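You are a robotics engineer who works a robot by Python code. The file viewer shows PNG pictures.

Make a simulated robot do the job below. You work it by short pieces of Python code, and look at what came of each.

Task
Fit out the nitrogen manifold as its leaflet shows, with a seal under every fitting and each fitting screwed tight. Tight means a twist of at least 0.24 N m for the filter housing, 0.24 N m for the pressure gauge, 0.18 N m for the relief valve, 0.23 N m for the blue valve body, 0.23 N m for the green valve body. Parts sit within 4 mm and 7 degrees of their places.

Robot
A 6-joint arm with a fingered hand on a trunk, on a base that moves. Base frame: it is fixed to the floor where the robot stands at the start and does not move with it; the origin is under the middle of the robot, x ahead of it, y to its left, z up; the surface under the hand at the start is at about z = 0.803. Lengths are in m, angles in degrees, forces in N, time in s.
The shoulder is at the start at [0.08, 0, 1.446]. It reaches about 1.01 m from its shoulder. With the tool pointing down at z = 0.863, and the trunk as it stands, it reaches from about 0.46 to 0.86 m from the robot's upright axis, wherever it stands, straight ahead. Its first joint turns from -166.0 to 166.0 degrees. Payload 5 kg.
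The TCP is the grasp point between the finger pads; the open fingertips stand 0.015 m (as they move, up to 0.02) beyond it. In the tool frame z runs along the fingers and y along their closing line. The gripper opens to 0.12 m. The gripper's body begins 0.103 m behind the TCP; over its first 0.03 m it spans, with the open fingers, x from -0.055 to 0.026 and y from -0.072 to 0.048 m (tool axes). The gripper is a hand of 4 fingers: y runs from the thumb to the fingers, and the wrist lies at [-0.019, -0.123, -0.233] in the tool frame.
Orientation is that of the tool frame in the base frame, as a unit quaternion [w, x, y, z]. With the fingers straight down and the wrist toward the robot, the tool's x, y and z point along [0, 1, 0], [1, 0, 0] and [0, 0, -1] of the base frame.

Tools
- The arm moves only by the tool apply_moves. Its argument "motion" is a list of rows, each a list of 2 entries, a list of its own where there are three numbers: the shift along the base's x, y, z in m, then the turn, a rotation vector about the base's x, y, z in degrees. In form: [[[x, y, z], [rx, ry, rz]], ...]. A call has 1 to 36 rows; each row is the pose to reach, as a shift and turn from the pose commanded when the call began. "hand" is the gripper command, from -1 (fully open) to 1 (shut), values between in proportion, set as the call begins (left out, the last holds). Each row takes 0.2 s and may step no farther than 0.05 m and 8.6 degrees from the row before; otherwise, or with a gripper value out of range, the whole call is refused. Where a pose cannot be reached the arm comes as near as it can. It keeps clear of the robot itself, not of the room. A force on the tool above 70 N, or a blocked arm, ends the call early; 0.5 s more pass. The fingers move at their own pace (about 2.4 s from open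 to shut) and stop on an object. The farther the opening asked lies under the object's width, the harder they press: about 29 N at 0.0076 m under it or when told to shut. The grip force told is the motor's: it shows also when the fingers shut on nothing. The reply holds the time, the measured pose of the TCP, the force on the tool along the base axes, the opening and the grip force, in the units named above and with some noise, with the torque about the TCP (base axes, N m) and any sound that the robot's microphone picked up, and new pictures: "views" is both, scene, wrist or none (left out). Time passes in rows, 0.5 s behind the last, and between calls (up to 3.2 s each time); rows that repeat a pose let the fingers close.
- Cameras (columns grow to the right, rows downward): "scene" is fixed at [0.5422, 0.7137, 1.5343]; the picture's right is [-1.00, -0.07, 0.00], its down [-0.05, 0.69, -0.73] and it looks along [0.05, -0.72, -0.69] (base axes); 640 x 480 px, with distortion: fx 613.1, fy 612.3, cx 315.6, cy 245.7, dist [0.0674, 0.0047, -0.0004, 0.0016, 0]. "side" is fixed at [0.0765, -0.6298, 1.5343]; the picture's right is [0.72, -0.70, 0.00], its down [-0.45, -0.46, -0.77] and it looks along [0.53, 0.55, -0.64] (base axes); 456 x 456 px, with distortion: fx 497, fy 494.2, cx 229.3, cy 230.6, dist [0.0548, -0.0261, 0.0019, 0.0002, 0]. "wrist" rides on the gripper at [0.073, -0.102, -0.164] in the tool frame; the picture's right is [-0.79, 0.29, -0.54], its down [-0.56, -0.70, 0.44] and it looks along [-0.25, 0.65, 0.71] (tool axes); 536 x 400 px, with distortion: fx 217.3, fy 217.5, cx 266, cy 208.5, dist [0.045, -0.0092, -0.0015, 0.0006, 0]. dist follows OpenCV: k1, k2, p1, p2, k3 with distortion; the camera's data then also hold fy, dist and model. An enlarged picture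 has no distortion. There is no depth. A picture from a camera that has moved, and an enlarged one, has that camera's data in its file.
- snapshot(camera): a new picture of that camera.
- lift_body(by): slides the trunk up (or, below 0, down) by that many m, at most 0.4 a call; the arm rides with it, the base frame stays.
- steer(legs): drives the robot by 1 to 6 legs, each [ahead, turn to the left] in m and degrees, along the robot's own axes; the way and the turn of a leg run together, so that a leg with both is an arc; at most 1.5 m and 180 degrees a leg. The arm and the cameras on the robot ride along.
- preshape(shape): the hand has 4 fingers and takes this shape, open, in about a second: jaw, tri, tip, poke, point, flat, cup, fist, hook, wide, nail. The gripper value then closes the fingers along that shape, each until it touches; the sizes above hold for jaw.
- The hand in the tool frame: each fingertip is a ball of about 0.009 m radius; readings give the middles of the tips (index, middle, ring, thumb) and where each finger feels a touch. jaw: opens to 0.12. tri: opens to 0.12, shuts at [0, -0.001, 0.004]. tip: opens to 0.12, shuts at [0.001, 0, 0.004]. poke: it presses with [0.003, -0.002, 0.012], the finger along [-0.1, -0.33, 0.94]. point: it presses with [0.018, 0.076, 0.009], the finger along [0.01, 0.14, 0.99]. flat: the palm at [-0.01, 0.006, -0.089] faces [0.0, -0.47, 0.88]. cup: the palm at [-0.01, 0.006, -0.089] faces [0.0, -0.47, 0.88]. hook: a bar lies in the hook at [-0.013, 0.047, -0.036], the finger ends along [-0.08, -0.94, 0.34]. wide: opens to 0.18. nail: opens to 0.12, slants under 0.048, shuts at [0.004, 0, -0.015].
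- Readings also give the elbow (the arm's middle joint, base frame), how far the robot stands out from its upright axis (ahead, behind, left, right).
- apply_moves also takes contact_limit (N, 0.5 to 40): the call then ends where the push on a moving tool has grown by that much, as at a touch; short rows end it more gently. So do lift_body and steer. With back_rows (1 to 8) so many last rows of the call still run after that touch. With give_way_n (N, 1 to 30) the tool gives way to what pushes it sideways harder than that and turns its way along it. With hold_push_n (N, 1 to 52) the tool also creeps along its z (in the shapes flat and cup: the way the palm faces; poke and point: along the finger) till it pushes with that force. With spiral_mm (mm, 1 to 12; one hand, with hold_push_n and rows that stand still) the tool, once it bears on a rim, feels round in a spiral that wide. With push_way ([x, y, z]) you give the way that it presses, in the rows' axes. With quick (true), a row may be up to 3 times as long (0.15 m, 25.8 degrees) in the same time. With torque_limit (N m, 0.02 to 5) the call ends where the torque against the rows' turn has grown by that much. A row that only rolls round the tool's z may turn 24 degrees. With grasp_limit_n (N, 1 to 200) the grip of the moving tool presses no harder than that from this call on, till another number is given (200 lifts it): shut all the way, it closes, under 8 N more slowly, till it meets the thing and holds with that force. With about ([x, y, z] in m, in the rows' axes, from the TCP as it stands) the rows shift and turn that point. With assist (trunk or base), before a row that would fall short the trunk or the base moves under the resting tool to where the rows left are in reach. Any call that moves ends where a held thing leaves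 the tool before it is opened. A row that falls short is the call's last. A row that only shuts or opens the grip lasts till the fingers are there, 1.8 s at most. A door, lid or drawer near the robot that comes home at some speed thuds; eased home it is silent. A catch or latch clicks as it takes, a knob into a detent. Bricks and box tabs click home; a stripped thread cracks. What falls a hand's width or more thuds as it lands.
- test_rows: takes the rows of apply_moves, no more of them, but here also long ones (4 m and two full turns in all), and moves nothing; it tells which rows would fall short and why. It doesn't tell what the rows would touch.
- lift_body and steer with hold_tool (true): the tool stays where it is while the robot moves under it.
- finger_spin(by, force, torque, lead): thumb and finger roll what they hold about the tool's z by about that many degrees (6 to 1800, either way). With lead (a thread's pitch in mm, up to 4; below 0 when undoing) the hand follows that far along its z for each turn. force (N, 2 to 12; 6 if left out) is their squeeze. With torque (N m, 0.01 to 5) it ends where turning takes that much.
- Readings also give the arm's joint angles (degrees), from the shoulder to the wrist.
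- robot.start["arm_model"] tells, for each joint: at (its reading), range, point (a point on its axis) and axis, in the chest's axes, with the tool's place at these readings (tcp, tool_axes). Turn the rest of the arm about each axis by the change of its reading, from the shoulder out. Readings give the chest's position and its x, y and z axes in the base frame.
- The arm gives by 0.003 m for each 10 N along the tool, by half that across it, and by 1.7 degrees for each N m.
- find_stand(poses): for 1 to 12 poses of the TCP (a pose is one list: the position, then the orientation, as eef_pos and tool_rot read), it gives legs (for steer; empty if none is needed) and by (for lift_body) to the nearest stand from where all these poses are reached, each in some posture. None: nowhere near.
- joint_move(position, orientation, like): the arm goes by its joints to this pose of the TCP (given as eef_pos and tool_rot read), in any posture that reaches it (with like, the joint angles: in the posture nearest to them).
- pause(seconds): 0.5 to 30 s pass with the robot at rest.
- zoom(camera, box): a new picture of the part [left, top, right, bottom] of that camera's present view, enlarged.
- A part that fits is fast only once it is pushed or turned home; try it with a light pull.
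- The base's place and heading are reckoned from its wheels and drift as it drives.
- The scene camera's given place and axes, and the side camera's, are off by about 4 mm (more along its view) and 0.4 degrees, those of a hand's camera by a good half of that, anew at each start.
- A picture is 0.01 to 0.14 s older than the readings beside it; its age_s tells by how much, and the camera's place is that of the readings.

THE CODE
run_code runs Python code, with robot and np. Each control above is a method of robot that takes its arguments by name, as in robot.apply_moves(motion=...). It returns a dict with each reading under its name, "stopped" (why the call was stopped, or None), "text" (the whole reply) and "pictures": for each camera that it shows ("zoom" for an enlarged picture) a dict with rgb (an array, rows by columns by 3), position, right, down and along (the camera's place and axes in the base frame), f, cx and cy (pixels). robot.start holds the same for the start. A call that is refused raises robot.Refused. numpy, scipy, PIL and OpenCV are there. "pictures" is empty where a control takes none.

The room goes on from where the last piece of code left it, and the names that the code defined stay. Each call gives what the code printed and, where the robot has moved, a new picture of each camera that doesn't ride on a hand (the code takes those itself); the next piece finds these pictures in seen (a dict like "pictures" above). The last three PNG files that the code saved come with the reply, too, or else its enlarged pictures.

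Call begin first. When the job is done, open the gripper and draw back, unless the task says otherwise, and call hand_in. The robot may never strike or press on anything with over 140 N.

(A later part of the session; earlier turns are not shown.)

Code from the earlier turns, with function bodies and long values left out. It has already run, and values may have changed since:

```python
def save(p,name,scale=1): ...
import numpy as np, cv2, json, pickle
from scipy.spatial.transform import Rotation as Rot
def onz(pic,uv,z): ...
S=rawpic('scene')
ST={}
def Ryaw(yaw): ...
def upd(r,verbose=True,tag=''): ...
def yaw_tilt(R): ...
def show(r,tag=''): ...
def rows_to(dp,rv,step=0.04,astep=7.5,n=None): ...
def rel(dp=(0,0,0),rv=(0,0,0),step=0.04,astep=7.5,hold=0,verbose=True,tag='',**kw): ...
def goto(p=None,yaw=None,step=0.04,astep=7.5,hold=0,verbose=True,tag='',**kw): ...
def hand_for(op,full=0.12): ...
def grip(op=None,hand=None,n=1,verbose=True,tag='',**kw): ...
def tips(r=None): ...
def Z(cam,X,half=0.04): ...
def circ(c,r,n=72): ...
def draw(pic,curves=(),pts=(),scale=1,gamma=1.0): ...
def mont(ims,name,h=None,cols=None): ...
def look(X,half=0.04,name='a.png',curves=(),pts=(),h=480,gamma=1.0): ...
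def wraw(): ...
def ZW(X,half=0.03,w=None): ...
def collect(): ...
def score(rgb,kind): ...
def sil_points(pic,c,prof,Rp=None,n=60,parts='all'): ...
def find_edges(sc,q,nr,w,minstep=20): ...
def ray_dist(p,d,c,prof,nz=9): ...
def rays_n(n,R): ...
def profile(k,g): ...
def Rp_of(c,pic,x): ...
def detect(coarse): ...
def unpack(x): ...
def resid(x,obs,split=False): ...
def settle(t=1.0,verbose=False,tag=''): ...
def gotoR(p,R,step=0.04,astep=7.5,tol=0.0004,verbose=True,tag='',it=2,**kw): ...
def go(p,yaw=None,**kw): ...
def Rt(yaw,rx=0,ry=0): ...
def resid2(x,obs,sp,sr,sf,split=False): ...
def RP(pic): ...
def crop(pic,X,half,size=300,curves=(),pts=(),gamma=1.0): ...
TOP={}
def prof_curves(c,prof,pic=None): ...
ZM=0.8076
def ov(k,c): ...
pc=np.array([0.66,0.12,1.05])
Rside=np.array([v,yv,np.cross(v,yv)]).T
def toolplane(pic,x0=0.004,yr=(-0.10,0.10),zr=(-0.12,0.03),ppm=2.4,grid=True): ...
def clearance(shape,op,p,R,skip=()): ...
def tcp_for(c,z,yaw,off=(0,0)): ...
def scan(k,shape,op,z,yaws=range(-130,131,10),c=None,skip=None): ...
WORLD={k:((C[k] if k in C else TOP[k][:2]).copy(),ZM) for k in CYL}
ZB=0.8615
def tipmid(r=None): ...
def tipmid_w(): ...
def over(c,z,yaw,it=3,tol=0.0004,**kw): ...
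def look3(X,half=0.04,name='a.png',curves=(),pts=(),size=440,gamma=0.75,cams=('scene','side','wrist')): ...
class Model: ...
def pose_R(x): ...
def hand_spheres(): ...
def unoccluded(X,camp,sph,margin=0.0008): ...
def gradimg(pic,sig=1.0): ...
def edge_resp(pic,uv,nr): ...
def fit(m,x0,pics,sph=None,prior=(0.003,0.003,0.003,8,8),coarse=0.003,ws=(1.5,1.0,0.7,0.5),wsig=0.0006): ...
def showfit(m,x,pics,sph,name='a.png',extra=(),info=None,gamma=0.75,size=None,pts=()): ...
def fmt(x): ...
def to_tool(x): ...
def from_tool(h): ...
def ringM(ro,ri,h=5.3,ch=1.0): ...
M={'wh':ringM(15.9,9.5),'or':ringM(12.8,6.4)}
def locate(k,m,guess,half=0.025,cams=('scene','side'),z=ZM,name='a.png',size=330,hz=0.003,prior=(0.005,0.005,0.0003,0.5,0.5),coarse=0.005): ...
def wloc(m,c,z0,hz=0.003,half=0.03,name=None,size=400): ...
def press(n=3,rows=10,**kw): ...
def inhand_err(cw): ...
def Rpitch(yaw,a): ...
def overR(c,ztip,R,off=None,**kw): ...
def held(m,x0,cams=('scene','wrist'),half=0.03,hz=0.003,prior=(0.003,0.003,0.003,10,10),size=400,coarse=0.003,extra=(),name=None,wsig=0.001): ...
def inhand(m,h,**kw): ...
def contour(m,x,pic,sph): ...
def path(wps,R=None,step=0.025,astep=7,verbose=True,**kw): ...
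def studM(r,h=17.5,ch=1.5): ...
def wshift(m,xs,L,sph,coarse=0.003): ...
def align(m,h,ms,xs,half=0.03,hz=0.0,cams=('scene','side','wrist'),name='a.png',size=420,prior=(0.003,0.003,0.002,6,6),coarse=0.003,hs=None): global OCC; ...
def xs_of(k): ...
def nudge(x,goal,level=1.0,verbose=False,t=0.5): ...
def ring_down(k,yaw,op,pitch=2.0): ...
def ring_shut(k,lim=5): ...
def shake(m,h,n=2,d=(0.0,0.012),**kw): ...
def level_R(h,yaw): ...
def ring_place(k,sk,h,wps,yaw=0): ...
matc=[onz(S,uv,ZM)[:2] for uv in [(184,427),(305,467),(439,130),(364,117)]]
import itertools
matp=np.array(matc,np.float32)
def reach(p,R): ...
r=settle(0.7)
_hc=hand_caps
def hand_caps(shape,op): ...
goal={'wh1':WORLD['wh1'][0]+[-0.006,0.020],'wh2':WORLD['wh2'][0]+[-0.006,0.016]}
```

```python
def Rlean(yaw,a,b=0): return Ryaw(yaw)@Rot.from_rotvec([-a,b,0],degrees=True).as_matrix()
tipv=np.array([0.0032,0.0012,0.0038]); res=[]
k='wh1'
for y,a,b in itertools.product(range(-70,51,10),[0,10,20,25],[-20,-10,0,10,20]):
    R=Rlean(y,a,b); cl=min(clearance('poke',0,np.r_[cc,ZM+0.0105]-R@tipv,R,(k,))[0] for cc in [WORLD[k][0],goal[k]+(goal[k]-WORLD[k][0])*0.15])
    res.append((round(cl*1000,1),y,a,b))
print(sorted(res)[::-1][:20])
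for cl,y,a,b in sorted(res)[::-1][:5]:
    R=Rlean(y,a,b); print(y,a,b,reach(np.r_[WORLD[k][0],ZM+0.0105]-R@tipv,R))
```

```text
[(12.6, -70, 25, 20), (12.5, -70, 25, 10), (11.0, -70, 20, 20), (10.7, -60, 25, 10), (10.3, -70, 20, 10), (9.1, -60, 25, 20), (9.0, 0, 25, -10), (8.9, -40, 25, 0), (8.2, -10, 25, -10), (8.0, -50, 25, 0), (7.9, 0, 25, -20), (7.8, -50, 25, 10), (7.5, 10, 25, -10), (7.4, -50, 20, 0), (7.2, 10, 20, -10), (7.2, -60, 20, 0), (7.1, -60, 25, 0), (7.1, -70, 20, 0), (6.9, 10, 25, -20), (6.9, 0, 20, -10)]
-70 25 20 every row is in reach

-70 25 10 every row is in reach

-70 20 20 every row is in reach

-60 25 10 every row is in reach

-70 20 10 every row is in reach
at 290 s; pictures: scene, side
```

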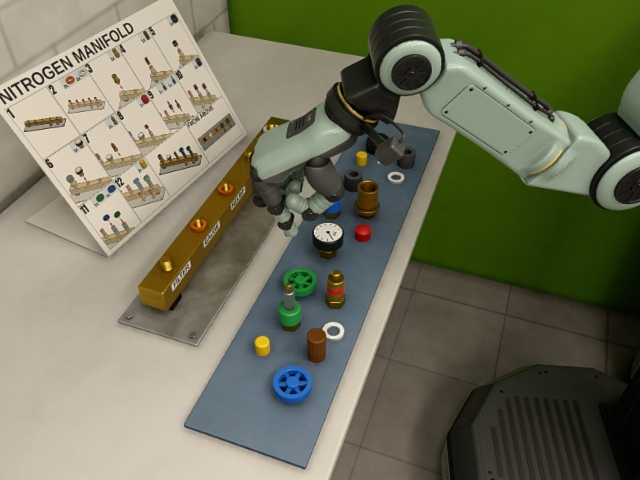

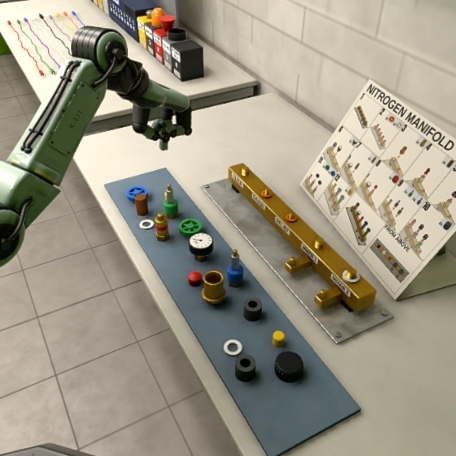

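```python
R=Rlean(-68,20,10); c=WORLD['wh1'][0]; offv=tipv+[0,0.001,0]
overR(c,0.96,R,off=offv,it=1)
overR(c,ZM+0.035,R,off=offv,it=2,step=0.02)
L=look3(np.r_[c,ZM+0.025],0.05,'b.png',pts=[tips()[0]])
overR(c,ZM+0.019,R,off=offv,it=2,step=0.01)
r=rel([0,0,-0.012],step=0.002,contact_limit=1.5); print(tips()[0],c)
L=look3(np.r_[c,ZM+0.01],0.03,'a.png',pts=[tips()[0]])
```

```text
t=293.4 p=[0.5537, 0.1379, 0.9641] yaw=-68.1 tilt=[ 16.5 -14.8] F=[-0.5, 0.2, 0.5] T=[-0.01, 0.0, 0.0] op=0.0 ff=0.1 | mean force: [-0.01, 0.05, -0.14]
 t=297.4 p=[0.5565, 0.1389, 0.846] yaw=-68.1 tilt=[ 16.5 -14.3] F=[-0.7, 0.2, 0.0] T=[-0.01, 0.01, 0.01] op=0.0 ff=0.2 | mean force: [0.22, -0.06, -0.02]
 t=300.8 p=[0.5584, 0.1382, 0.8275] yaw=-67.5 tilt=[ 16.7 -14.1] F=[-0.1, -0.4, 0.4] T=[0.0, 0.04, -0.01] op=0.0 ff=0.2 | mean force: [0.0, 0.01, 0.14]
 t=302.6 p=[0.5592, 0.1377, 0.8188] yaw=-67.5 tilt=[ 16.7 -14.1] F=[0.4, -0.4, 1.0] T=[-0.02, 0.01, -0.01] op=0.0 ff=0.1 | touch: [[0.0021, -0.0009, 0.0114], -, -, -] | joints allow a turn about the tool's z of: [70.0, -270.0] | stopped in row 6: the force on the tool changed by as much as was asked; the commanded pose now lies on the row's line, as far along as the tool got
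[0.56368873 0.13725821 0.81622005] [0.56059194 0.136197  ]
at 303 s; pictures: scene, side, b.png, a.png
```

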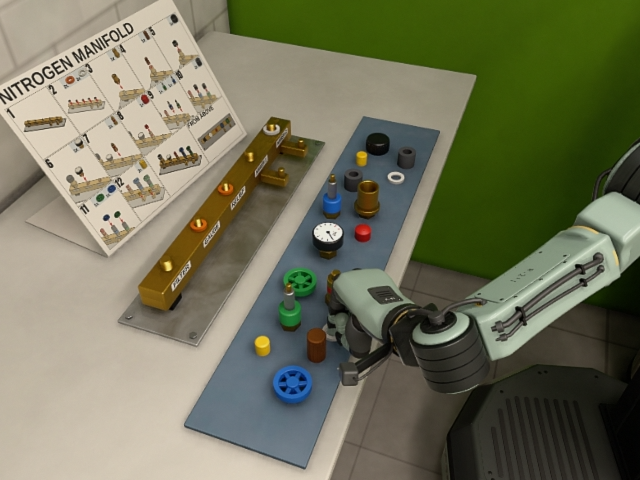

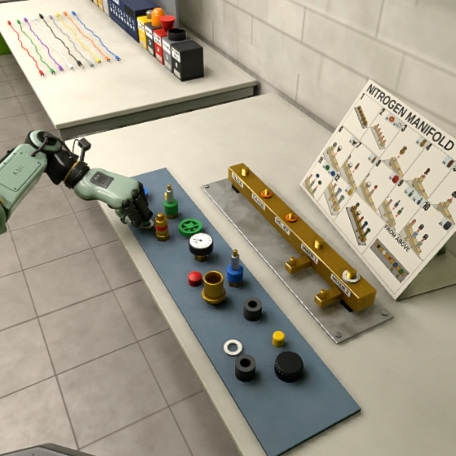

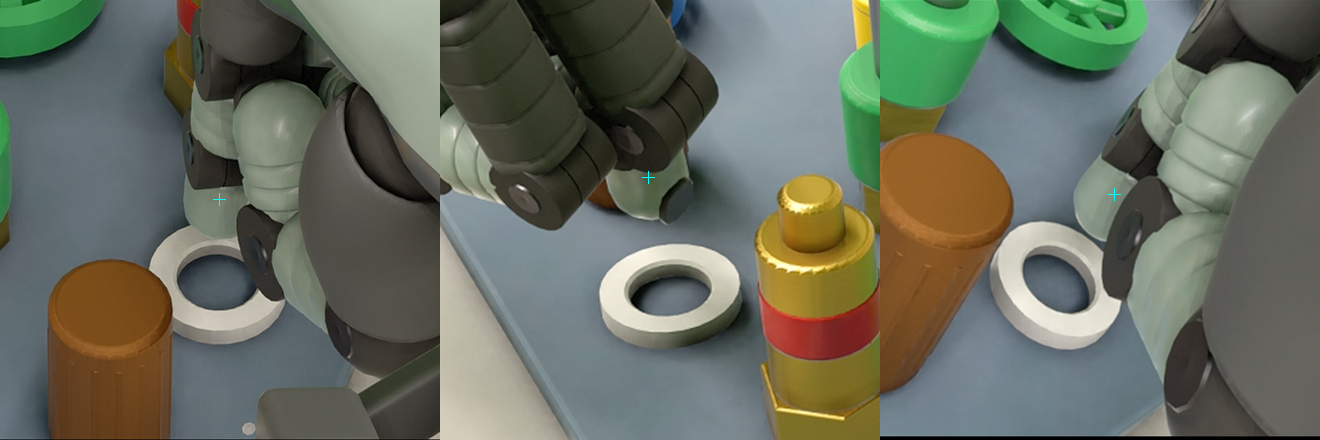

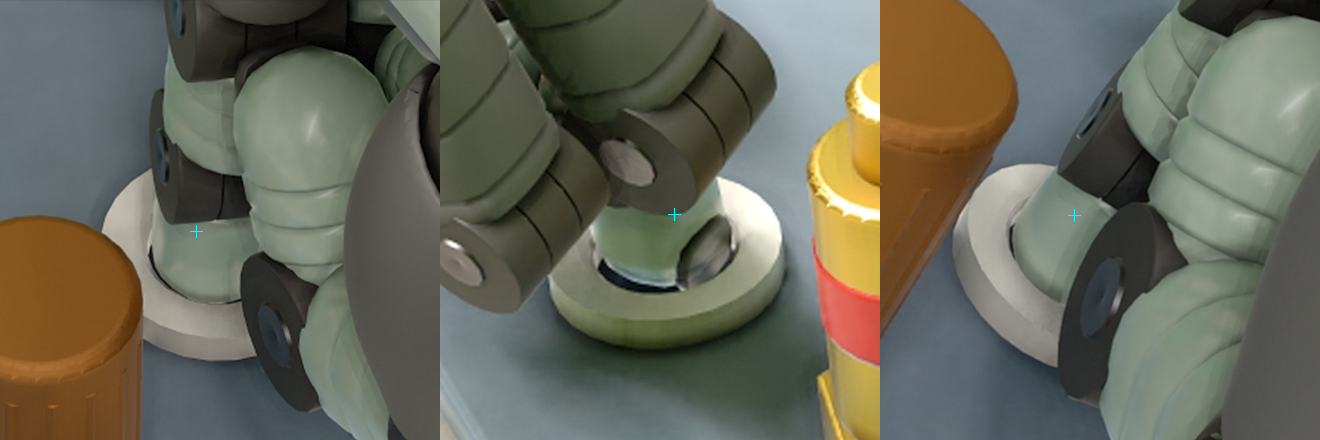

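```python
rel([0,0,0.001],verbose=False)
r=rel([-0.008,0.0195,0],step=0.003,contact_limit=4); print(tips()[0])
rel([0.0004,-0.001,0.010],step=0.003,verbose=False)
L=look3(np.r_[goal['wh1'],ZM+0.01],0.03,'b.png')
rel([0,0,0.03],step=0.01,verbose=False)
path([[ST['p'][0],ST['p'][1],0.95],[0.60,0.0,0.97]],Ryaw(0))
x=locate('wh1',M['wh'],goal['wh1'],cams=('scene','side','wrist'),name='a.png'); WORLD['wh1']=(x[:2].copy(),ZM)
scan('wh1','nail',0.042,ZM-0.0055,yaws=range(-80,-35,5))
```

```text
t=305.4 p=[0.5496, 0.1575, 0.8189] yaw=-67.5 tilt=[ 16.7 -14.1] F=[0.5, 0.4, -0.3] T=[-0.02, -0.03, -0.01] op=0.0 ff=0.1 | joints allow a turn about the tool's z of: [60.0, -270.0]
[0.55429535 0.15776213 0.81706288]
 t=311.2 p=[0.5998, -0.0004, 0.9722] yaw=-0.2 tilt=[0.6 0.1] F=[0.1, 0.0, -0.3] T=[-0.01, 0.01, 0.02] op=0.0 ff=0.0 | mean force: [-0.13, -0.12, -0.29]
wh1 [0.5537 0.1569 0.8075] tilt [ 0.1 -0. ] {'scene': (175, 0.09), 'side': (178, 0.08), 'wrist': (166, 0.1), 'wsh': [-0.4, 0.0]}
wh1 nail -80:-6 -75:-3 -70:2 -65:7 -60:13 -55:12 -50:6 -45:1 -40:-4
at 311 s; pictures: scene, side, b.png, a.png
```

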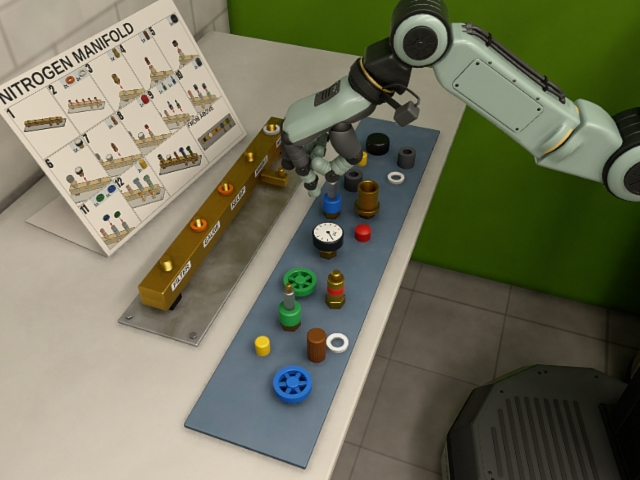

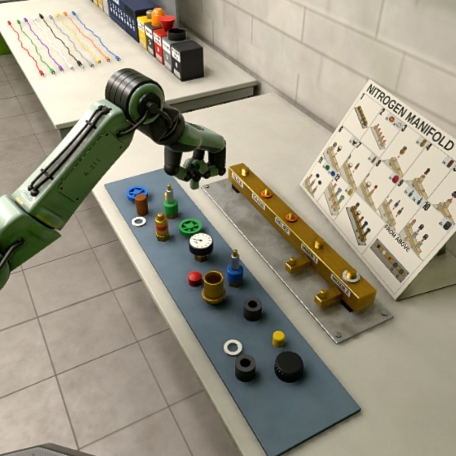

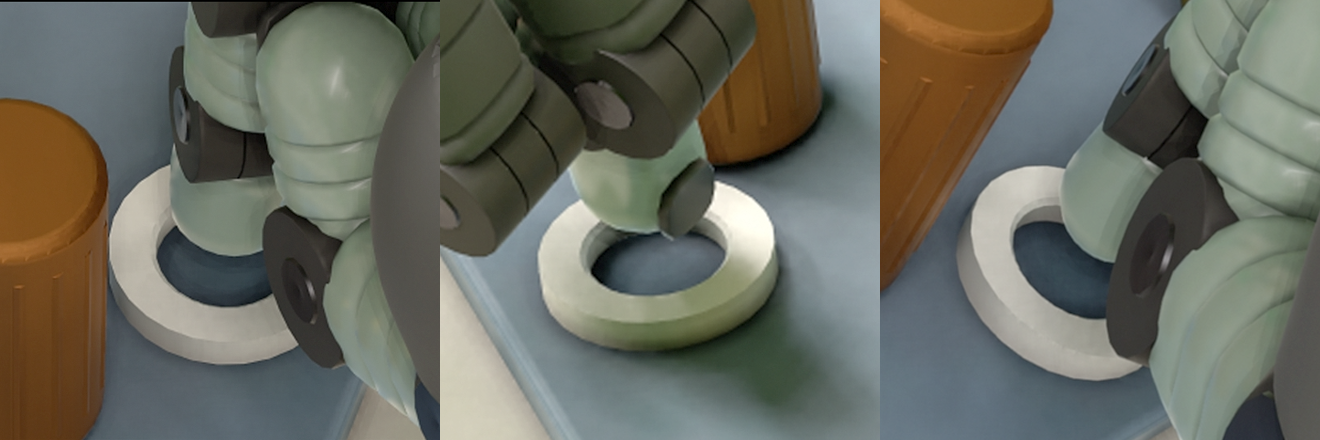

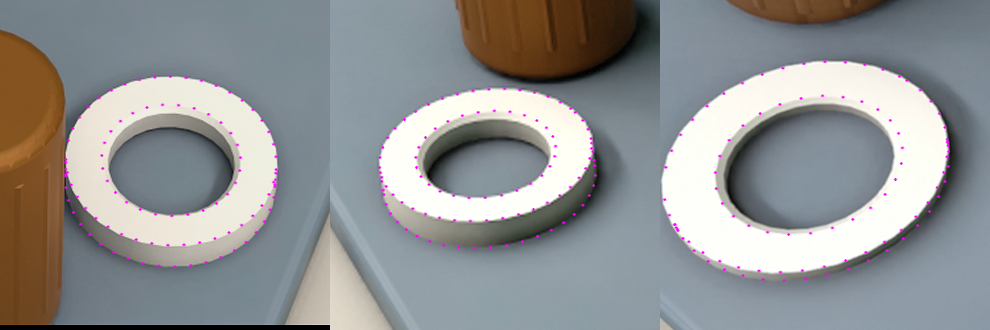

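```python
k='wh2'; R=Rlean(10,15,0); c=WORLD[k][0]
print(min(clearance('poke',0,np.r_[cc,ZM+0.009]-R@tipv,R,(k,)) for cc in [c,goal[k]]))
overR(c,0.96,R,off=offv,it=1)
overR(c,ZM+0.04,R,off=offv,it=1,step=0.02)
overR(c,ZM+0.019,R,off=offv,it=3,step=0.01)
r=rel([0,0,-0.012],step=0.002,contact_limit=1.5); print(tips()[0],c)
L=look3(np.r_[c,ZM+0.01],0.03,'b.png',pts=[tips()[0]],size=330)
if tips()[0][2]<ZM+0.0115:
    rel([0,0,0.001],verbose=False)
    r=rel([*(goal[k]-tips()[0][:2]),0],step=0.003,contact_limit=4)
    rel([0.0004,-0.001,0.010],step=0.003,verbose=False)
    rel([0,0,0.03],step=0.01,verbose=False)
    path([[ST['p'][0],ST['p'][1],0.95],[0.58,0.1,0.97]],Ryaw(-20))
    x=locate(k,M['wh'],goal[k],cams=('scene','side'),name='a.png'); WORLD[k]=(x[:2].copy(),ZM)
    scan(k,'nail',0.042,ZM-0.0055,yaws=range(15,60,5))
```

```text
(0.014343033552289284, 'sl2')
 t=314.4 p=[0.4577, -0.252, 0.9621] yaw=9.9 tilt=[14.5  2.4] F=[0.0, -0.1, -1.0] T=[-0.01, 0.02, -0.03] op=0.0 ff=0.0 | mean force: [0.07, -0.02, -0.14]
 t=317.0 p=[0.4595, -0.2486, 0.8513] yaw=9.9 tilt=[14.5  2.4] F=[-0.5, 0.0, -0.1] T=[0.0, 0.0, 0.03] op=0.0 ff=0.1 | mean force: [0.02, -0.13, -0.13]
 t=322.3 p=[0.4592, -0.2503, 0.8302] yaw=9.9 tilt=[14.6  2.3] F=[-0.3, 0.7, -0.3] T=[-0.01, -0.01, 0.02] op=0.0 ff=0.0 | mean force: [0.2, 0.26, -0.08]
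 t=324.1 p=[0.46, -0.2506, 0.8203] yaw=9.9 tilt=[14.6  2.3] F=[-0.3, -1.2, 2.0] T=[0.0, -0.06, -0.02] op=0.0 ff=0.2 | touch: [[0.0066, 0.0065, 0.016], -, -, -] | joints allow a turn about the tool's z of: [170.0, -90.0] | stopped in row 6: the force on the tool changed by as much as was asked; the commanded pose now lies on the row's line, as far along as the tool got
[ 0.46200792 -0.24610408  0.81656571] [ 0.46090267 -0.24698343]
 t=326.4 p=[0.4515, -0.2353, 0.82] yaw=9.9 tilt=[14.6  2.3] F=[0.0, 0.5, 0.8] T=[0.03, -0.01, 0.01] op=0.0 ff=0.0 | touch: [[0.0071, 0.0047, 0.0133], -, -, -] | joints allow a turn about the tool's z of: [170.0, -90.0]
 t=334.4 p=[0.583, 0.1003, 0.9694] yaw=-19.7 tilt=[ 0.1 -0.1] F=[1.0, 0.3, -0.3] T=[0.01, -0.01, -0.01] op=0.0 ff=0.1 | mean force: [-0.2, -0.06, -0.22]
wh2 [0.4527 -0.2338 0.8075] tilt [0.1 0. ] {'scene': (106, 0.13), 'side': (183, 0.08)}
wh2 nail 15:3 20:5 25:9 30:13 35:15 40:11 45:6 50:1 55:-4
at 334 s; pictures: scene, side, b.png, a.png
```

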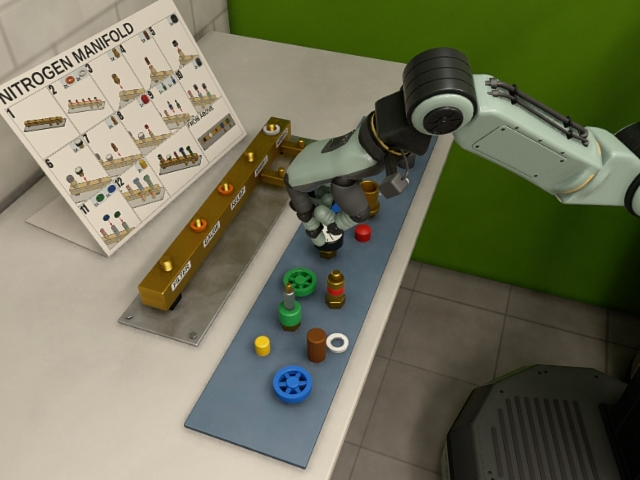

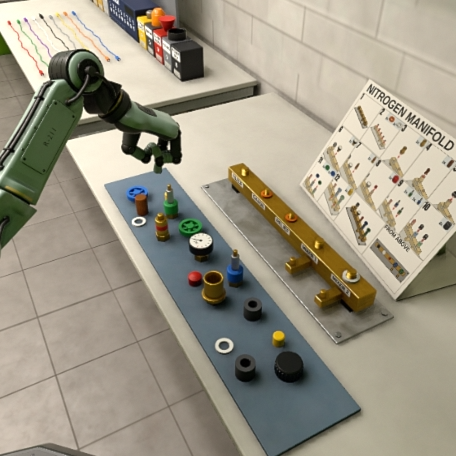

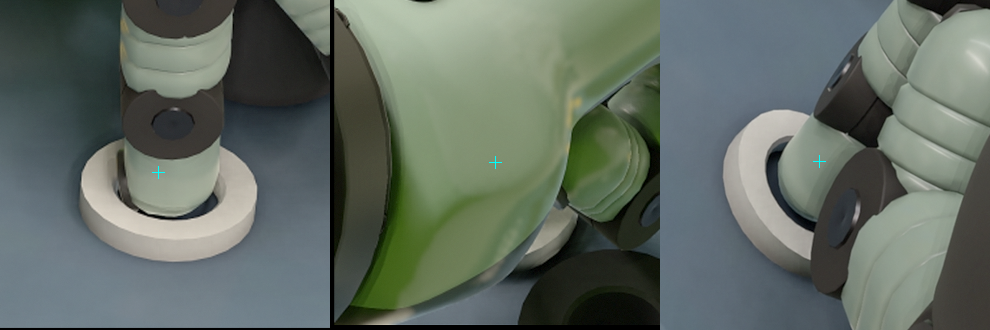

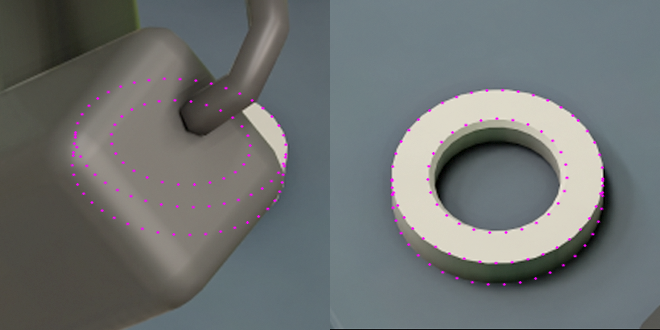

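```python
upd(robot.preshape(shape='nail'),False); grip(0.042,verbose=False,grasp_limit_n=4); settle(0.5)
c=WORLD['wh1'][0]
overR(c,0.95,Rpitch(-58,1.5),it=1)
overR(c,0.90,Rpitch(-58,1.5),it=2,tol=0.001)
ok=ring_down('wh1',-58,0.042,1.5)
if ok:
    h=ring_shut('wh1',4)
```

```text
t=340.9 p=[0.5507, 0.1555, 0.9337] yaw=-58.2 tilt=[ 1.  -1.3] F=[1.0, -0.1, -0.2] T=[0.05, 0.01, 0.02] op=0.0416 ff=0.0 | mean force: [0.08, 0.29, 0.07]
 t=344.3 p=[0.5514, 0.1542, 0.8849] yaw=-57.8 tilt=[ 0.6 -0.9] F=[-0.4, -0.8, 0.6] T=[0.02, 0.0, 0.0] op=0.0416 ff=0.2 | mean force: [-0.28, -0.02, 0.07]
  wrist sees it off by [0.4 0.7] (142, 0.08)
 t=353.6 p=[0.5528, 0.1535, 0.8018] yaw=-58.2 tilt=[ 0.8 -1.4] F=[-0.4, -0.1, 2.5] T=[0.08, -0.01, 0.04] op=0.042 ff=0.1 | mean force: [-0.34, -0.47, 2.08] | touch: [[0.0074, 0.0249, -0.0049], -, -, [0.0028, -0.0324, -0.007]] | joints allow a turn about the tool's z of: [90.0, -250.0]
  wrist sees it off by [1.2 1.7] (163, 0.07)
  ring minus pinch, tool xy [ 1.3 -1.9] [[0.0033, 0.0295, -0.0153], [0.0029, -0.0311, -0.0165]]
 t=357.4 p=[0.5524, 0.1565, 0.8021] yaw=-58.2 tilt=[ 0.8 -1.4] F=[0.2, -0.5, 1.6] T=[0.09, 0.04, -0.01] op=0.0428 ff=0.0 | mean force: [-0.28, -0.22, 2.75] | touch: [-, -, -, [0.0038, -0.0305, -0.0065]] | joints allow a turn about the tool's z of: [90.0, -250.0]
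  wrist sees it off by [0.8 0.5] (175, 0.1)
  ring minus pinch, tool xy [-0.8  0.7] [[0.003, 0.0311, -0.0145], [0.003, -0.0309, -0.016]]
 t=359.5 p=[0.5524, 0.1563, 0.8021] yaw=-58.2 tilt=[ 0.8 -1.6] F=[-0.1, 0.4, 2.7] T=[-0.03, -0.02, 0.01] op=0.0256 ff=3.7 | mean force: [-0.21, 0.52, 2.95] | touch: [[0.003, 0.0149, -0.0074], -, -, [0.001, -0.0168, -0.0094]] | joints allow a turn about the tool's z of: [90.0, -250.0]
   [[0.0035, 0.0215, -0.0155], [0.0031, -0.0233, -0.0162]]
  held [0.5518 0.1586 0.8075] tilt [-0.3  0.3] {'scene': (51, 0.08), 'side': (14, 0.05), 'wrist': (126, 0.09), 'wsh': [-0.3, 0.5]} tool [ 0.7 -2.1 -5.5] [0.3 1.7]
 t=360.2 p=[0.5533, 0.1551, 0.8082] yaw=-58.1 tilt=[ 0.7 -1.6] F=[0.1, -0.5, 0.4] T=[-0.02, 0.0, -0.01] op=0.0251 ff=3.8 | touch: [[0.0005, 0.0155, -0.007], -, -, [0.0014, -0.0174, -0.0085]] | joints allow a turn about the tool's z of: [90.0, -250.0]
 t=362.7 p=[0.5535, 0.1553, 0.8081] yaw=-58.1 tilt=[ 0.7 -1.6] F=[0.3, 0.6, -0.5] T=[0.02, 0.03, 0.01] op=0.0251 ff=3.8 | mean force: [0.09, 0.01, 0.02] | touch: [[-0.0008, 0.0147, -0.0071], -, -, [0.0013, -0.0166, -0.0078]]
   [[0.0035, 0.0215, -0.0155], [0.0034, -0.0239, -0.0161]]
  held [0.5520 0.1583 0.8137] tilt [-0.9 -1.4] {'scene': (45, 0.08), 'side': (16, 0.04), 'wrist': (127, 0.08), 'wsh': [-0.4, -0.5]} tool [ 0.3 -3.2 -5.7] [-0.9  0.2]
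at 363 s; pictures: scene, side, a.png
```

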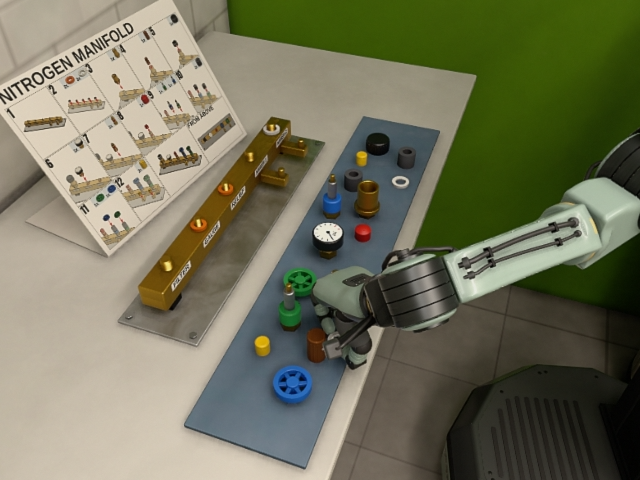

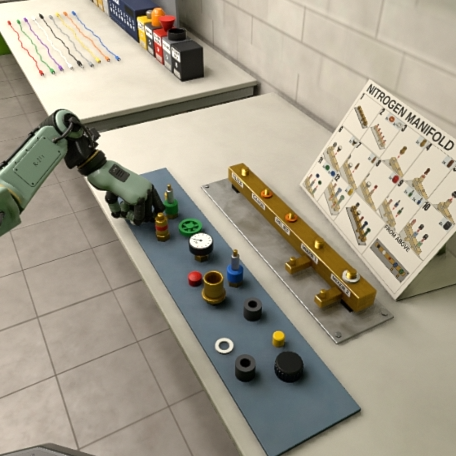

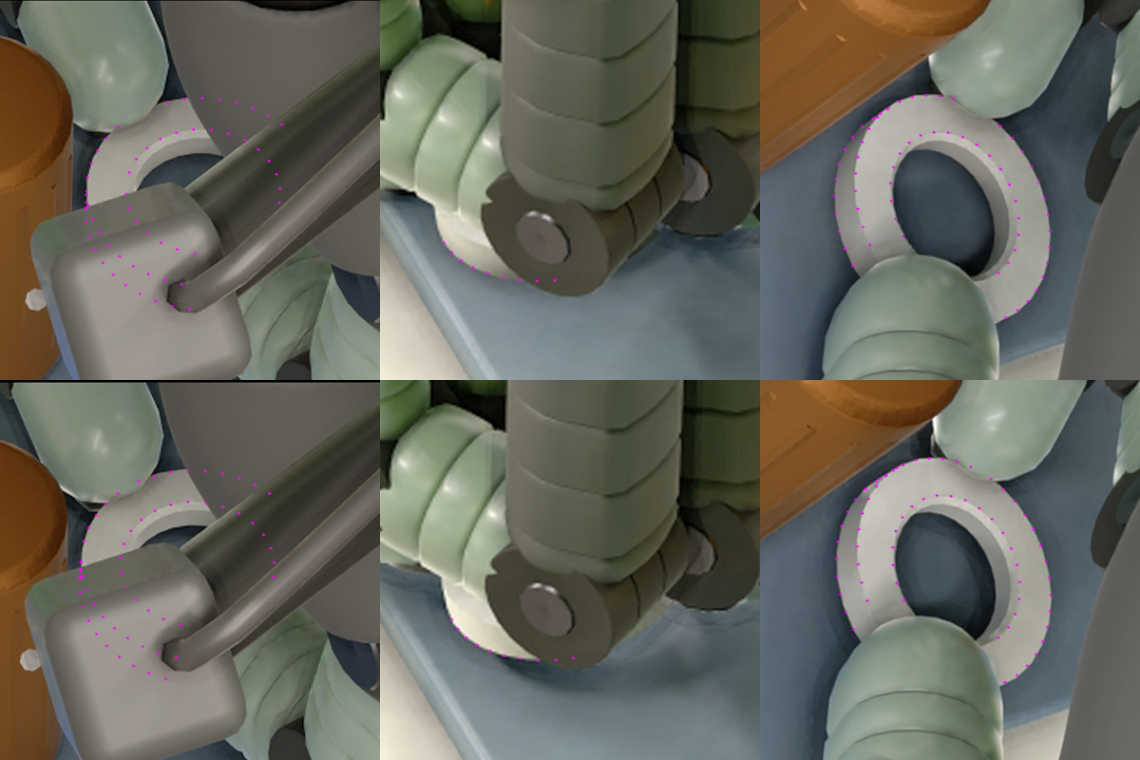

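```python
h0=h; op0=ST['r']['opening']
h=shake(M['wh'],h,2,d=(0,0),grasp_limit_n=3.5)
print(np.degrees(np.linalg.norm(h[1]-h0[1])),ST['r']['opening']-op0)
if np.degrees(np.linalg.norm(h[1]-h0[1]))<3 and abs(ST['r']['opening']-op0)<0.0012:
    p=ST['p']; path([[p[0],p[1],0.875],[p[0]+0.01,p[1]+0.01,0.91]],None,step=0.02)
    h,ok=ring_place('wh1','s1',h,[[0.66,0.17,0.915],[0.76,0.12,0.905]],-10); print(ok)
```

```text
t=364.6 p=[0.5537, 0.1557, 0.8101] yaw=-58.2 tilt=[ 0.7 -1.5] F=[0.4, -0.7, -1.5] T=[-0.02, -0.03, -0.01] op=0.0255 ff=3.1 | touch: [[-0.0004, 0.0152, -0.0087], -, -, [0.0007, -0.0169, -0.0081]] | joints allow a turn about the tool's z of: [90.0, -250.0]
  held [0.5521 0.1582 0.8144] tilt [-1.6 -2.1] {'scene': (46, 0.07), 'side': (25, 0.05), 'wrist': (121, 0.07), 'wsh': [-0.7, 0.7]} tool [ 0.  -2.9 -4.4] [-1.2 -0.7]
   [[0.0035, 0.0215, -0.0155], [0.0034, -0.0239, -0.0161]]
 t=367.1 p=[0.5531, 0.156, 0.8086] yaw=-58.2 tilt=[ 0.7 -1.6] F=[0.8, 0.4, -0.1] T=[0.0, 0.01, 0.02] op=0.0255 ff=3.3 | touch: [[0.0003, 0.0149, -0.0088], -, -, [0.0004, -0.0166, -0.0082]] | joints allow a turn about the tool's z of: [90.0, -250.0]
  held [0.5518 0.1585 0.8136] tilt [-1.7 -1.7] {'scene': (46, 0.1), 'side': (17, 0.05), 'wrist': (123, 0.09), 'wsh': [-0.1, -0.2]} tool [ 0.1 -2.6 -4.9] [-0.8 -0.7]
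   [[0.0035, 0.0215, -0.0155], [0.0034, -0.0239, -0.0161]]
0.938064690843802 0.0003999999999999976
STOP t=368.9 p=[0.5536, 0.1561, 0.8581] yaw=-58.1 tilt=[ 0.9 -1.5] F=[-1.5, -1.1, 0.5] T=[-0.04, 0.02, -0.01] op=0.0146 ff=0.1 | joints allow a turn about the tool's z of: [30.0, -200.0] | stopped in row 5: the held thing left the tool; the commanded pose is now the measured one
Traceback (most recent call last):
  File "code45", line 6, in <module>
    p=ST['p']; path([[p[0],p[1],0.875],[p[0]+0.01,p[1]+0.01,0.91]],None,step=0.02)
               ~~~~^^^^^^^^^^^^^^^^^^^^^^^^^^^^^^^^^^^^^^^^^^^^^^^^^^^^^^^^^^^^^^^
RuntimeError: stopped in row 5: the held thing left the tool; the commanded pose is now the measured one
at 369 s; pictures: scene, side, a.png
```

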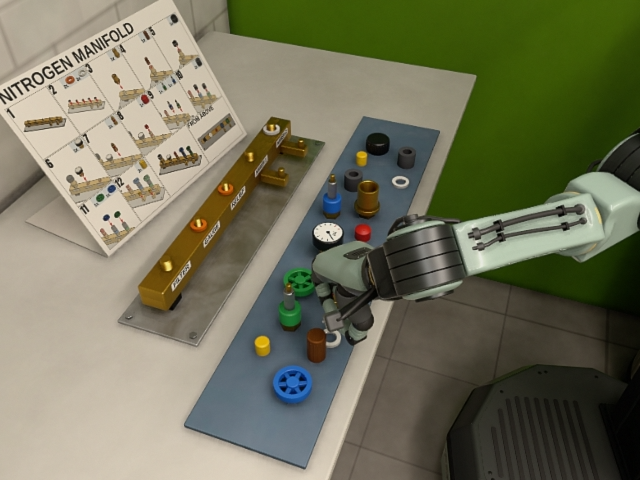

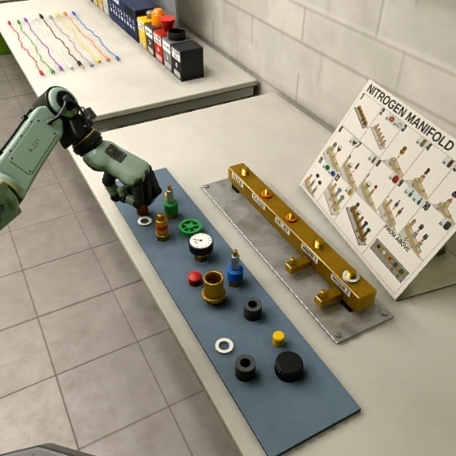

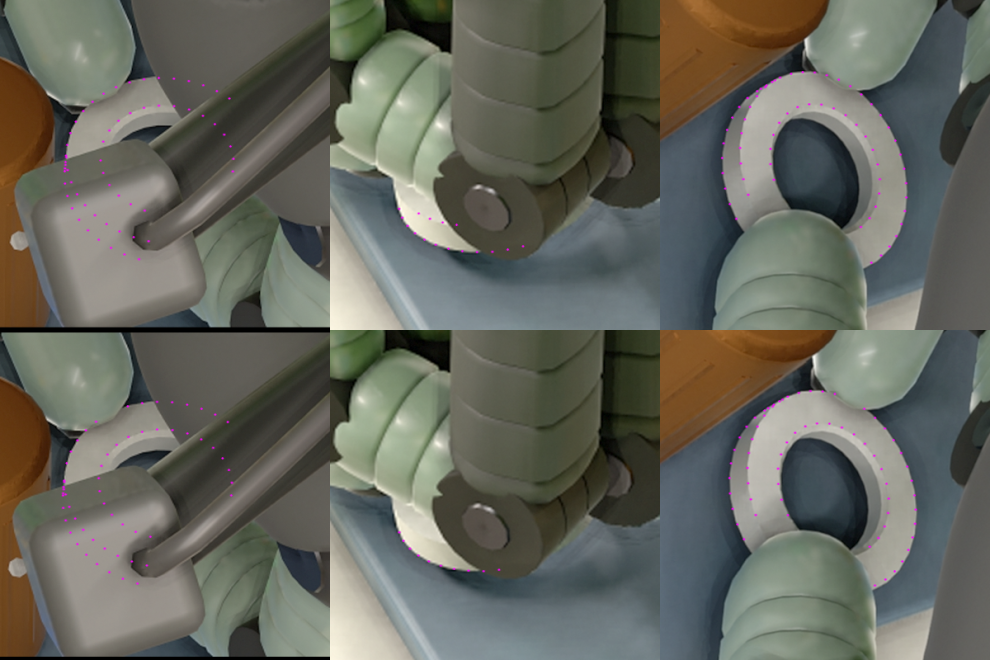

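```python
settle(0.5)
path([[ST['p'][0],ST['p'][1],0.95],[0.64,0.02,0.97]],Ryaw(0)); grip(0.042,verbose=False); settle(0.5)
X=onz(S,(332,339),ZM+0.005)
x=locate('wh1',M['wh'],X,cams=('scene','side','wrist'),name='a.png'); WORLD['wh1']=(x[:2].copy(),ZM)
scan('wh1','nail',0.042,ZM-0.0055,yaws=range(-80,-35,5))
M['elem']=Model([(0,0),(12,0),(13.2,1.5),(13.2,46),(11.2,48),(0,48)],[(11.2,48),(13.2,46),(12.6,0.5)],[(13.3,2,46)])
x=locate('elem',M['elem'],WORLD['elem'][0],half=0.04,hz=0.024,name='b.png',coarse=0.002); print(WORLD['elem'][0])
```

```text
t=373.6 p=[0.6402, 0.0232, 0.9684] yaw=-0.2 tilt=[-0.  -0.2] F=[0.5, -0.9, -0.5] T=[0.0, 0.0, -0.02] op=0.0 ff=3.6 | mean force: [0.39, -0.12, 0.13]
wh1 [0.5647 0.1487 0.8075] tilt [ 0.1 -0.1] {'scene': (130, 0.09), 'side': (182, 0.09), 'wrist': (142, 0.12), 'wsh': [0.8, 0.3]}
wh1 nail -80:-5 -75:1 -70:5 -65:7 -60:6 -55:3 -50:1 -45:-2 -40:-8
elem [0.5829 0.1801 0.8080] tilt [-0.1 -0.2] {'scene': (202, 0.15), 'side': (227, 0.12)}
[0.58241807 0.17930204]
at 375 s; pictures: scene, side, a.png, b.png
```

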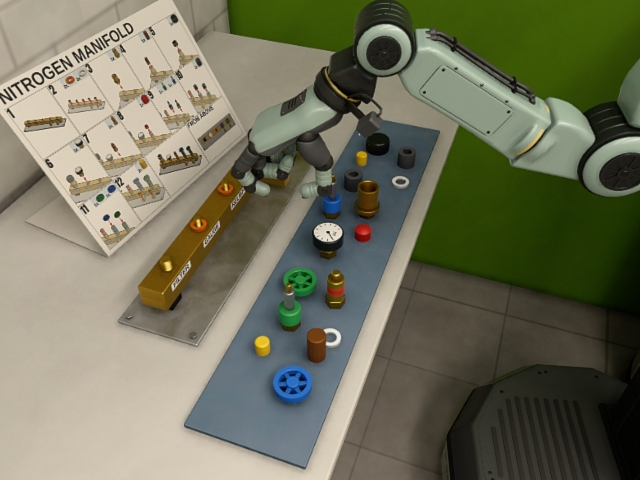

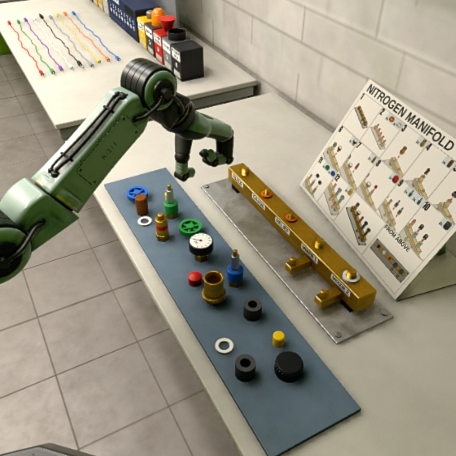

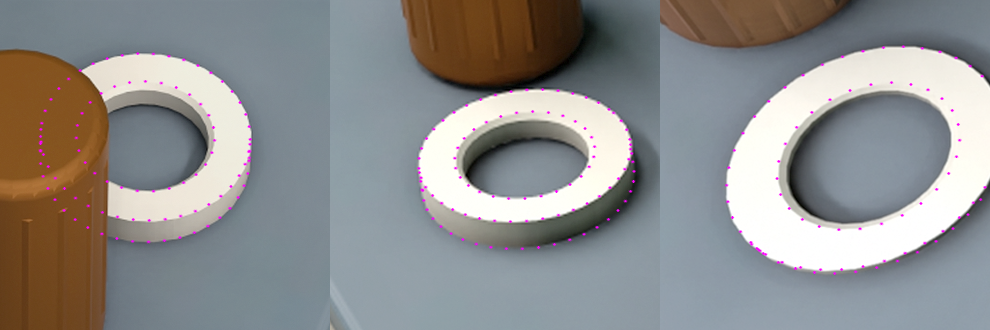

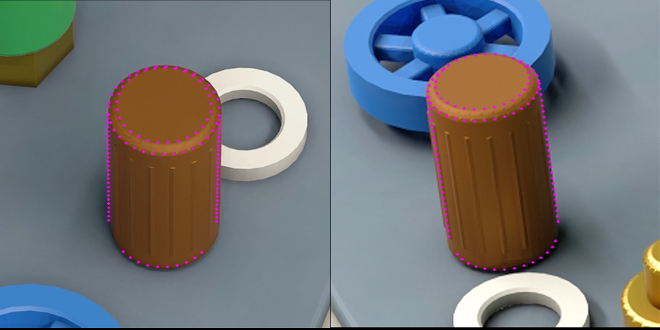

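```python
WORLD['elem']=(x[:2].copy(),ZM)
def ring_down(k,yaw,op,pitch=2.0,bias=0.5,first=True):
    m=M[k[:2]]; c=WORLD[k][0]; Rg=Rpitch(yaw,pitch); bx=Ryaw(yaw)[:2,0]*bias*0.001
    if first:
        overR(c-bx,ZM+0.010+0.014,Rg,it=2,step=0.02,tol=0.001,verbose=False)
        cw=wloc(m,c,ZM)
        overR((cw+c)/2-bx,ZM+0.010+0.004,Rg,it=2,step=0.005,verbose=False)
    for i in range(4):
        r=press(3,verbose=False) if False else upd(robot.apply_moves(motion=[[[0,0,0],[0,0,0]]]*10,hold_push_n=3),False)
        cw=wloc(m,c,ZM); e=inhand_err(cw); print('  ring minus pinch, tool xy',e,[r['fingertips'][j] for j in (0,3)],r.get('touch'))
        if abs(e[0]-bias)<0.6 and abs(e[1])<2.0: return True
        d=(cw-bx-tipmid_w()[:2])*0.8; rel([0,0,0.003],verbose=False); rel([d[0],d[1],0],verbose=False); settle(0.5)
    return False
def ring_close(k,lim=4):
    r=upd(robot.apply_moves(motion=[[[0,0,0],[0,0,0]]]*8,hand=1,grasp_limit_n=lim,hold_push_n=3)); print('  ',[r['fingertips'][j] for j in (0,3)])
    cw=wloc(M[k[:2]],WORLD[k][0],ZM,name='b.png'); t=(np.r_[cw,ZM]-ST['p'])@ST['R']; print('  ring in tool',(t*1000).round(1))
    return (t,np.array([0,0,1.])@ST['R'])
c=WORLD['wh1'][0]
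overR(c,0.95,Rpitch(-64,2),it=1)
overR(c,0.90,Rpitch(-64,2),it=2,tol=0.001)
ok=ring_down('wh1',-64,0.042,2.0)
if ok: h=ring_close('wh1')
```

```text
t=378.4 p=[0.5616, 0.1441, 0.9352] yaw=-64.1 tilt=[ 1.2 -2. ] F=[-0.1, 0.9, 0.0] T=[0.0, -0.03, 0.02] op=0.0417 ff=0.0 | mean force: [0.32, 0.23, 0.33]
 t=381.6 p=[0.5612, 0.1466, 0.8828] yaw=-64.0 tilt=[ 0.8 -1.5] F=[0.0, 0.3, -0.6] T=[0.01, 0.01, 0.02] op=0.0417 ff=0.1 | mean force: [0.03, 0.09, -0.05]
  wrist sees it off by [0.4 1.1] (77, 0.12)
  wrist sees it off by [0.5 2.2] (88, 0.1)
  ring minus pinch, tool xy [ 1.1 -1.7] [[0.0027, 0.0299, -0.0145], [0.0031, -0.031, -0.0156]] [[0.0067, 0.0256, -0.0047], None, None, [0.0034, -0.0309, -0.0075]]
  wrist sees it off by [0.1 1.3] (102, 0.07)
  ring minus pinch, tool xy [-0.5  0.2] [[0.0033, 0.0316, -0.0145], [0.0039, -0.0312, -0.0161]] [None, None, None, [0.003, -0.0309, -0.0071]]
  wrist sees it off by [-0.   0.2] (110, 0.08)
  ring minus pinch, tool xy [0.  2.7] [[0.0028, 0.0303, -0.0154], [0.002, -0.0314, -0.0163]] [[0.0069, 0.025, -0.0053], None, None, [0.001, -0.0321, -0.0065]]
  wrist sees it off by [0.7 0.6] (102, 0.07)
  ring minus pinch, tool xy [1.1 0.7] [[0.0023, 0.0305, -0.015], [0.0028, -0.0313, -0.016]] [None, None, None, [0.0027, -0.0311, -0.007]]
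at 403 s; pictures: scene, side, 862_zoom.png, 868_zoom.png, 874_zoom.png
```

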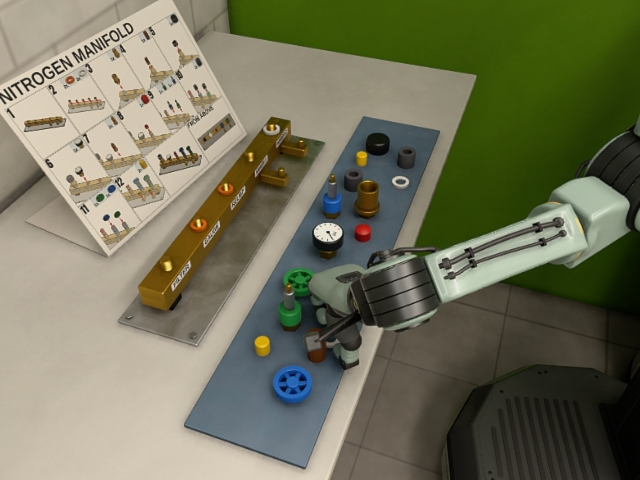

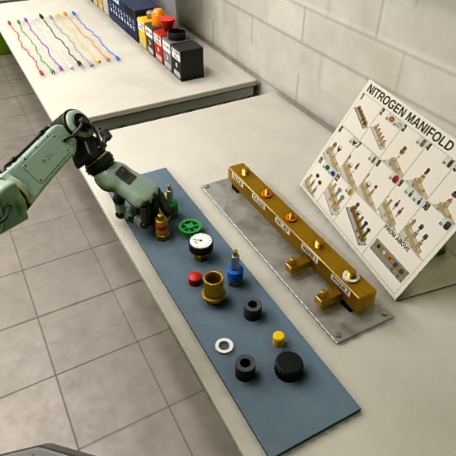

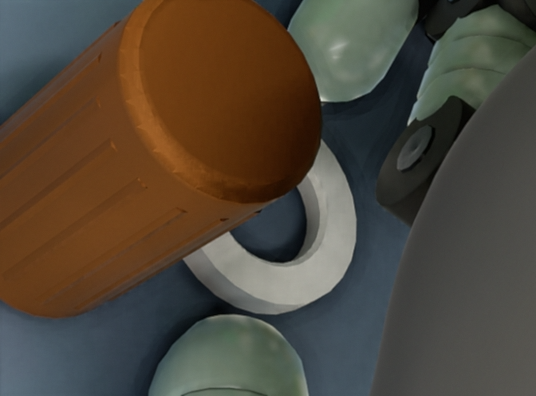

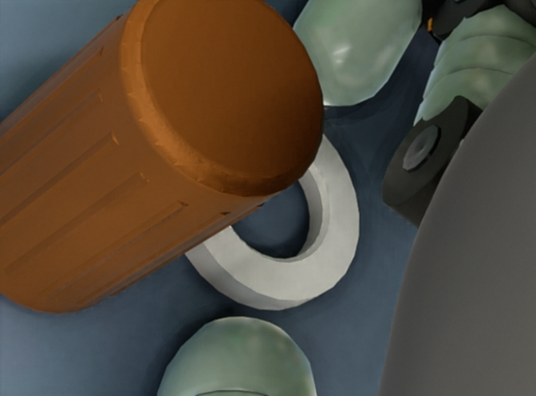

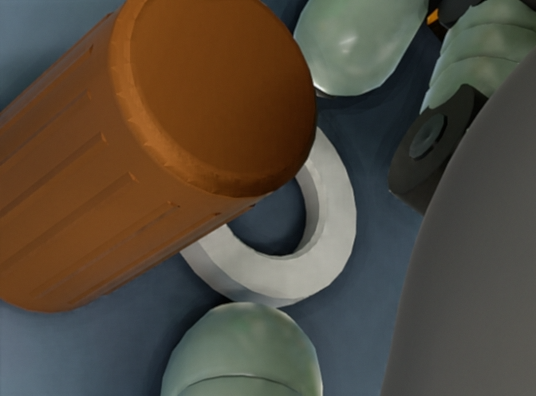

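```python
press(3); cw=wloc(M['wh'],WORLD['wh1'][0],ZM); print('before',((np.r_[cw,ZM]-ST['p'])@ST['R']*1000).round(1))
h=ring_close('wh1')
```

```text
t=405.6 p=[0.5629, 0.1458, 0.8028] yaw=-64.1 tilt=[ 0.7 -1.5] F=[-1.7, -0.7, 4.4] T=[0.09, 0.03, 0.04] op=0.0417 ff=0.1 | mean force: [-0.48, 0.33, 2.62] | touch: [-, -, -, [0.0033, -0.0309, -0.0067]] | joints allow a turn about the tool's z of: [80.0, -250.0]
  wrist sees it off by [ 0.1 -0. ] (99, 0.09)
before [ 3.  -1.6 -4.8]
 t=407.8 p=[0.5629, 0.1455, 0.8026] yaw=-64.0 tilt=[ 0.8 -1.6] F=[0.6, 0.1, 3.2] T=[0.01, -0.02, 0.0] op=0.025 ff=4.2 | mean force: [-0.29, 0.0, 3.03] | touch: [[0.0055, 0.0147, -0.011], -, -, [0.0023, -0.0158, -0.0092]] | joints allow a turn about the tool's z of: [80.0, -250.0]
   [[0.0048, 0.0207, -0.0147], [0.0032, -0.0247, -0.0173]]
  wrist sees it off by [1.2 1.1] (63, 0.11)
  ring in tool [ 4.6 -2.4 -5.1]
at 408 s; pictures: scene, side, b.png
```

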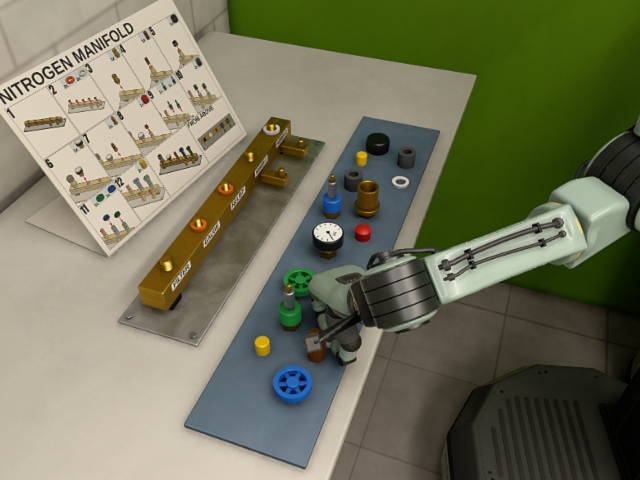

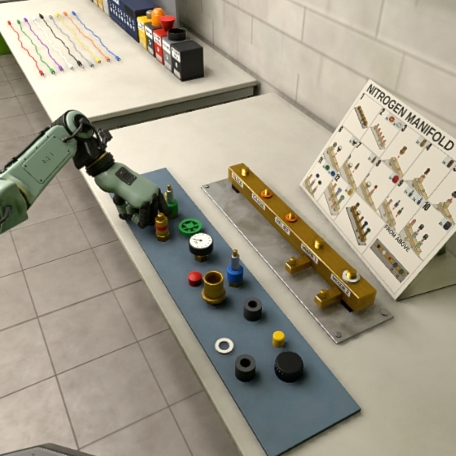

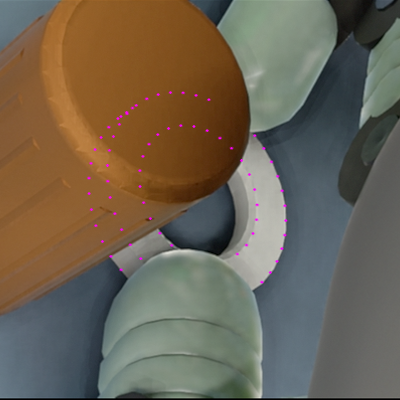

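```python
r=rel([0,0,0.008],step=0.003); r=settle(2.5,True); print('  ',[r['fingertips'][j] for j in (0,3)]); op0=r['opening']
for i in range(2):
    r=upd(robot.apply_moves(motion=[[[0,0,z],[0,0,0]] for z in [0.003,0.008,0.003,0,0.003,0.008,0.003,0]],grasp_limit_n=3.5)); print('  ',[r['fingertips'][j] for j in (0,3)])
settle(0.5)
def path_clear(shape,op,wps,R1,skip=()):
    W=np.array([ST['p']]+[np.array(w,float) for w in wps]); s=np.r_[0,np.cumsum(np.linalg.norm(np.diff(W,axis=0),axis=1))]
    rv=Rot.from_matrix(R1@ST['R'].T).as_rotvec(); o=[]
    for a in np.linspace(0,1,60):
        o.append(clearance(shape,op,[np.interp(a*s[-1],s,W[:,i]) for i in range(3)],Rot.from_rotvec(rv*a).as_matrix()@ST['R'],skip)+(round(a,2),))
    return min(o)
p=ST['p']; wp=[[p[0],p[1],0.864],[0.58,0.20,0.866],[0.62,0.25,0.866]]
print(path_clear('nail',0.026,wp,ST['R'],('wh1',)))
if r['stopped'] is None and abs(ST['r']['opening']-op0)<0.001:
    path(wp,None,step=0.008)
    x,h=held(M['wh'],from_tool(h),cams=('scene','side','wrist'),half=0.026,wsig=0.002,name='a.png')
```

```text
t=408.7 p=[0.5628, 0.1431, 0.8091] yaw=-64.1 tilt=[ 0.8 -1.5] F=[-0.4, 0.1, 0.0] T=[0.01, -0.02, 0.02] op=0.0242 ff=4.0 | touch: [[0.0042, 0.0147, -0.0062], -, -, [0.0017, -0.0158, -0.0083]] | joints allow a turn about the tool's z of: [80.0, -250.0]
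 t=411.2 p=[0.5628, 0.143, 0.8088] yaw=-64.1 tilt=[ 0.8 -1.5] F=[0.3, 0.3, 0.5] T=[0.02, 0.03, 0.0] op=0.0242 ff=4.1 | mean force: [0.09, 0.1, -0.09] | touch: [[0.0044, 0.0139, -0.0065], -, -, [0.0022, -0.0161, -0.0079]]
   [[0.0042, 0.0202, -0.0149], [0.0037, -0.0234, -0.0171]]
 t=413.2 p=[0.5614, 0.1454, 0.8084] yaw=-64.1 tilt=[ 0.7 -1.5] F=[-0.4, -1.0, -0.8] T=[0.03, -0.01, 0.01] op=0.0232 ff=3.3 | touch: [[0.0035, 0.0144, -0.0068], -, -, [0.0025, -0.0154, -0.0076]] | joints allow a turn about the tool's z of: [80.0, -250.0]
   [[0.0042, 0.0202, -0.0149], [0.0035, -0.0221, -0.0161]]
 t=415.2 p=[0.5607, 0.1442, 0.8079] yaw=-64.1 tilt=[ 0.7 -1.5] F=[-0.6, -0.7, -0.5] T=[0.02, 0.0, -0.01] op=0.0232 ff=3.3 | touch: [[0.0032, 0.014, -0.0073], -, -, [0.0022, -0.0163, -0.0077]] | joints allow a turn about the tool's z of: [80.0, -250.0]
   [[0.0042, 0.0202, -0.0149], [0.0035, -0.0221, -0.0161]]
(0.004871090350794759, 'relief', np.float64(0.0))
at 416 s; pictures: scene, side
```

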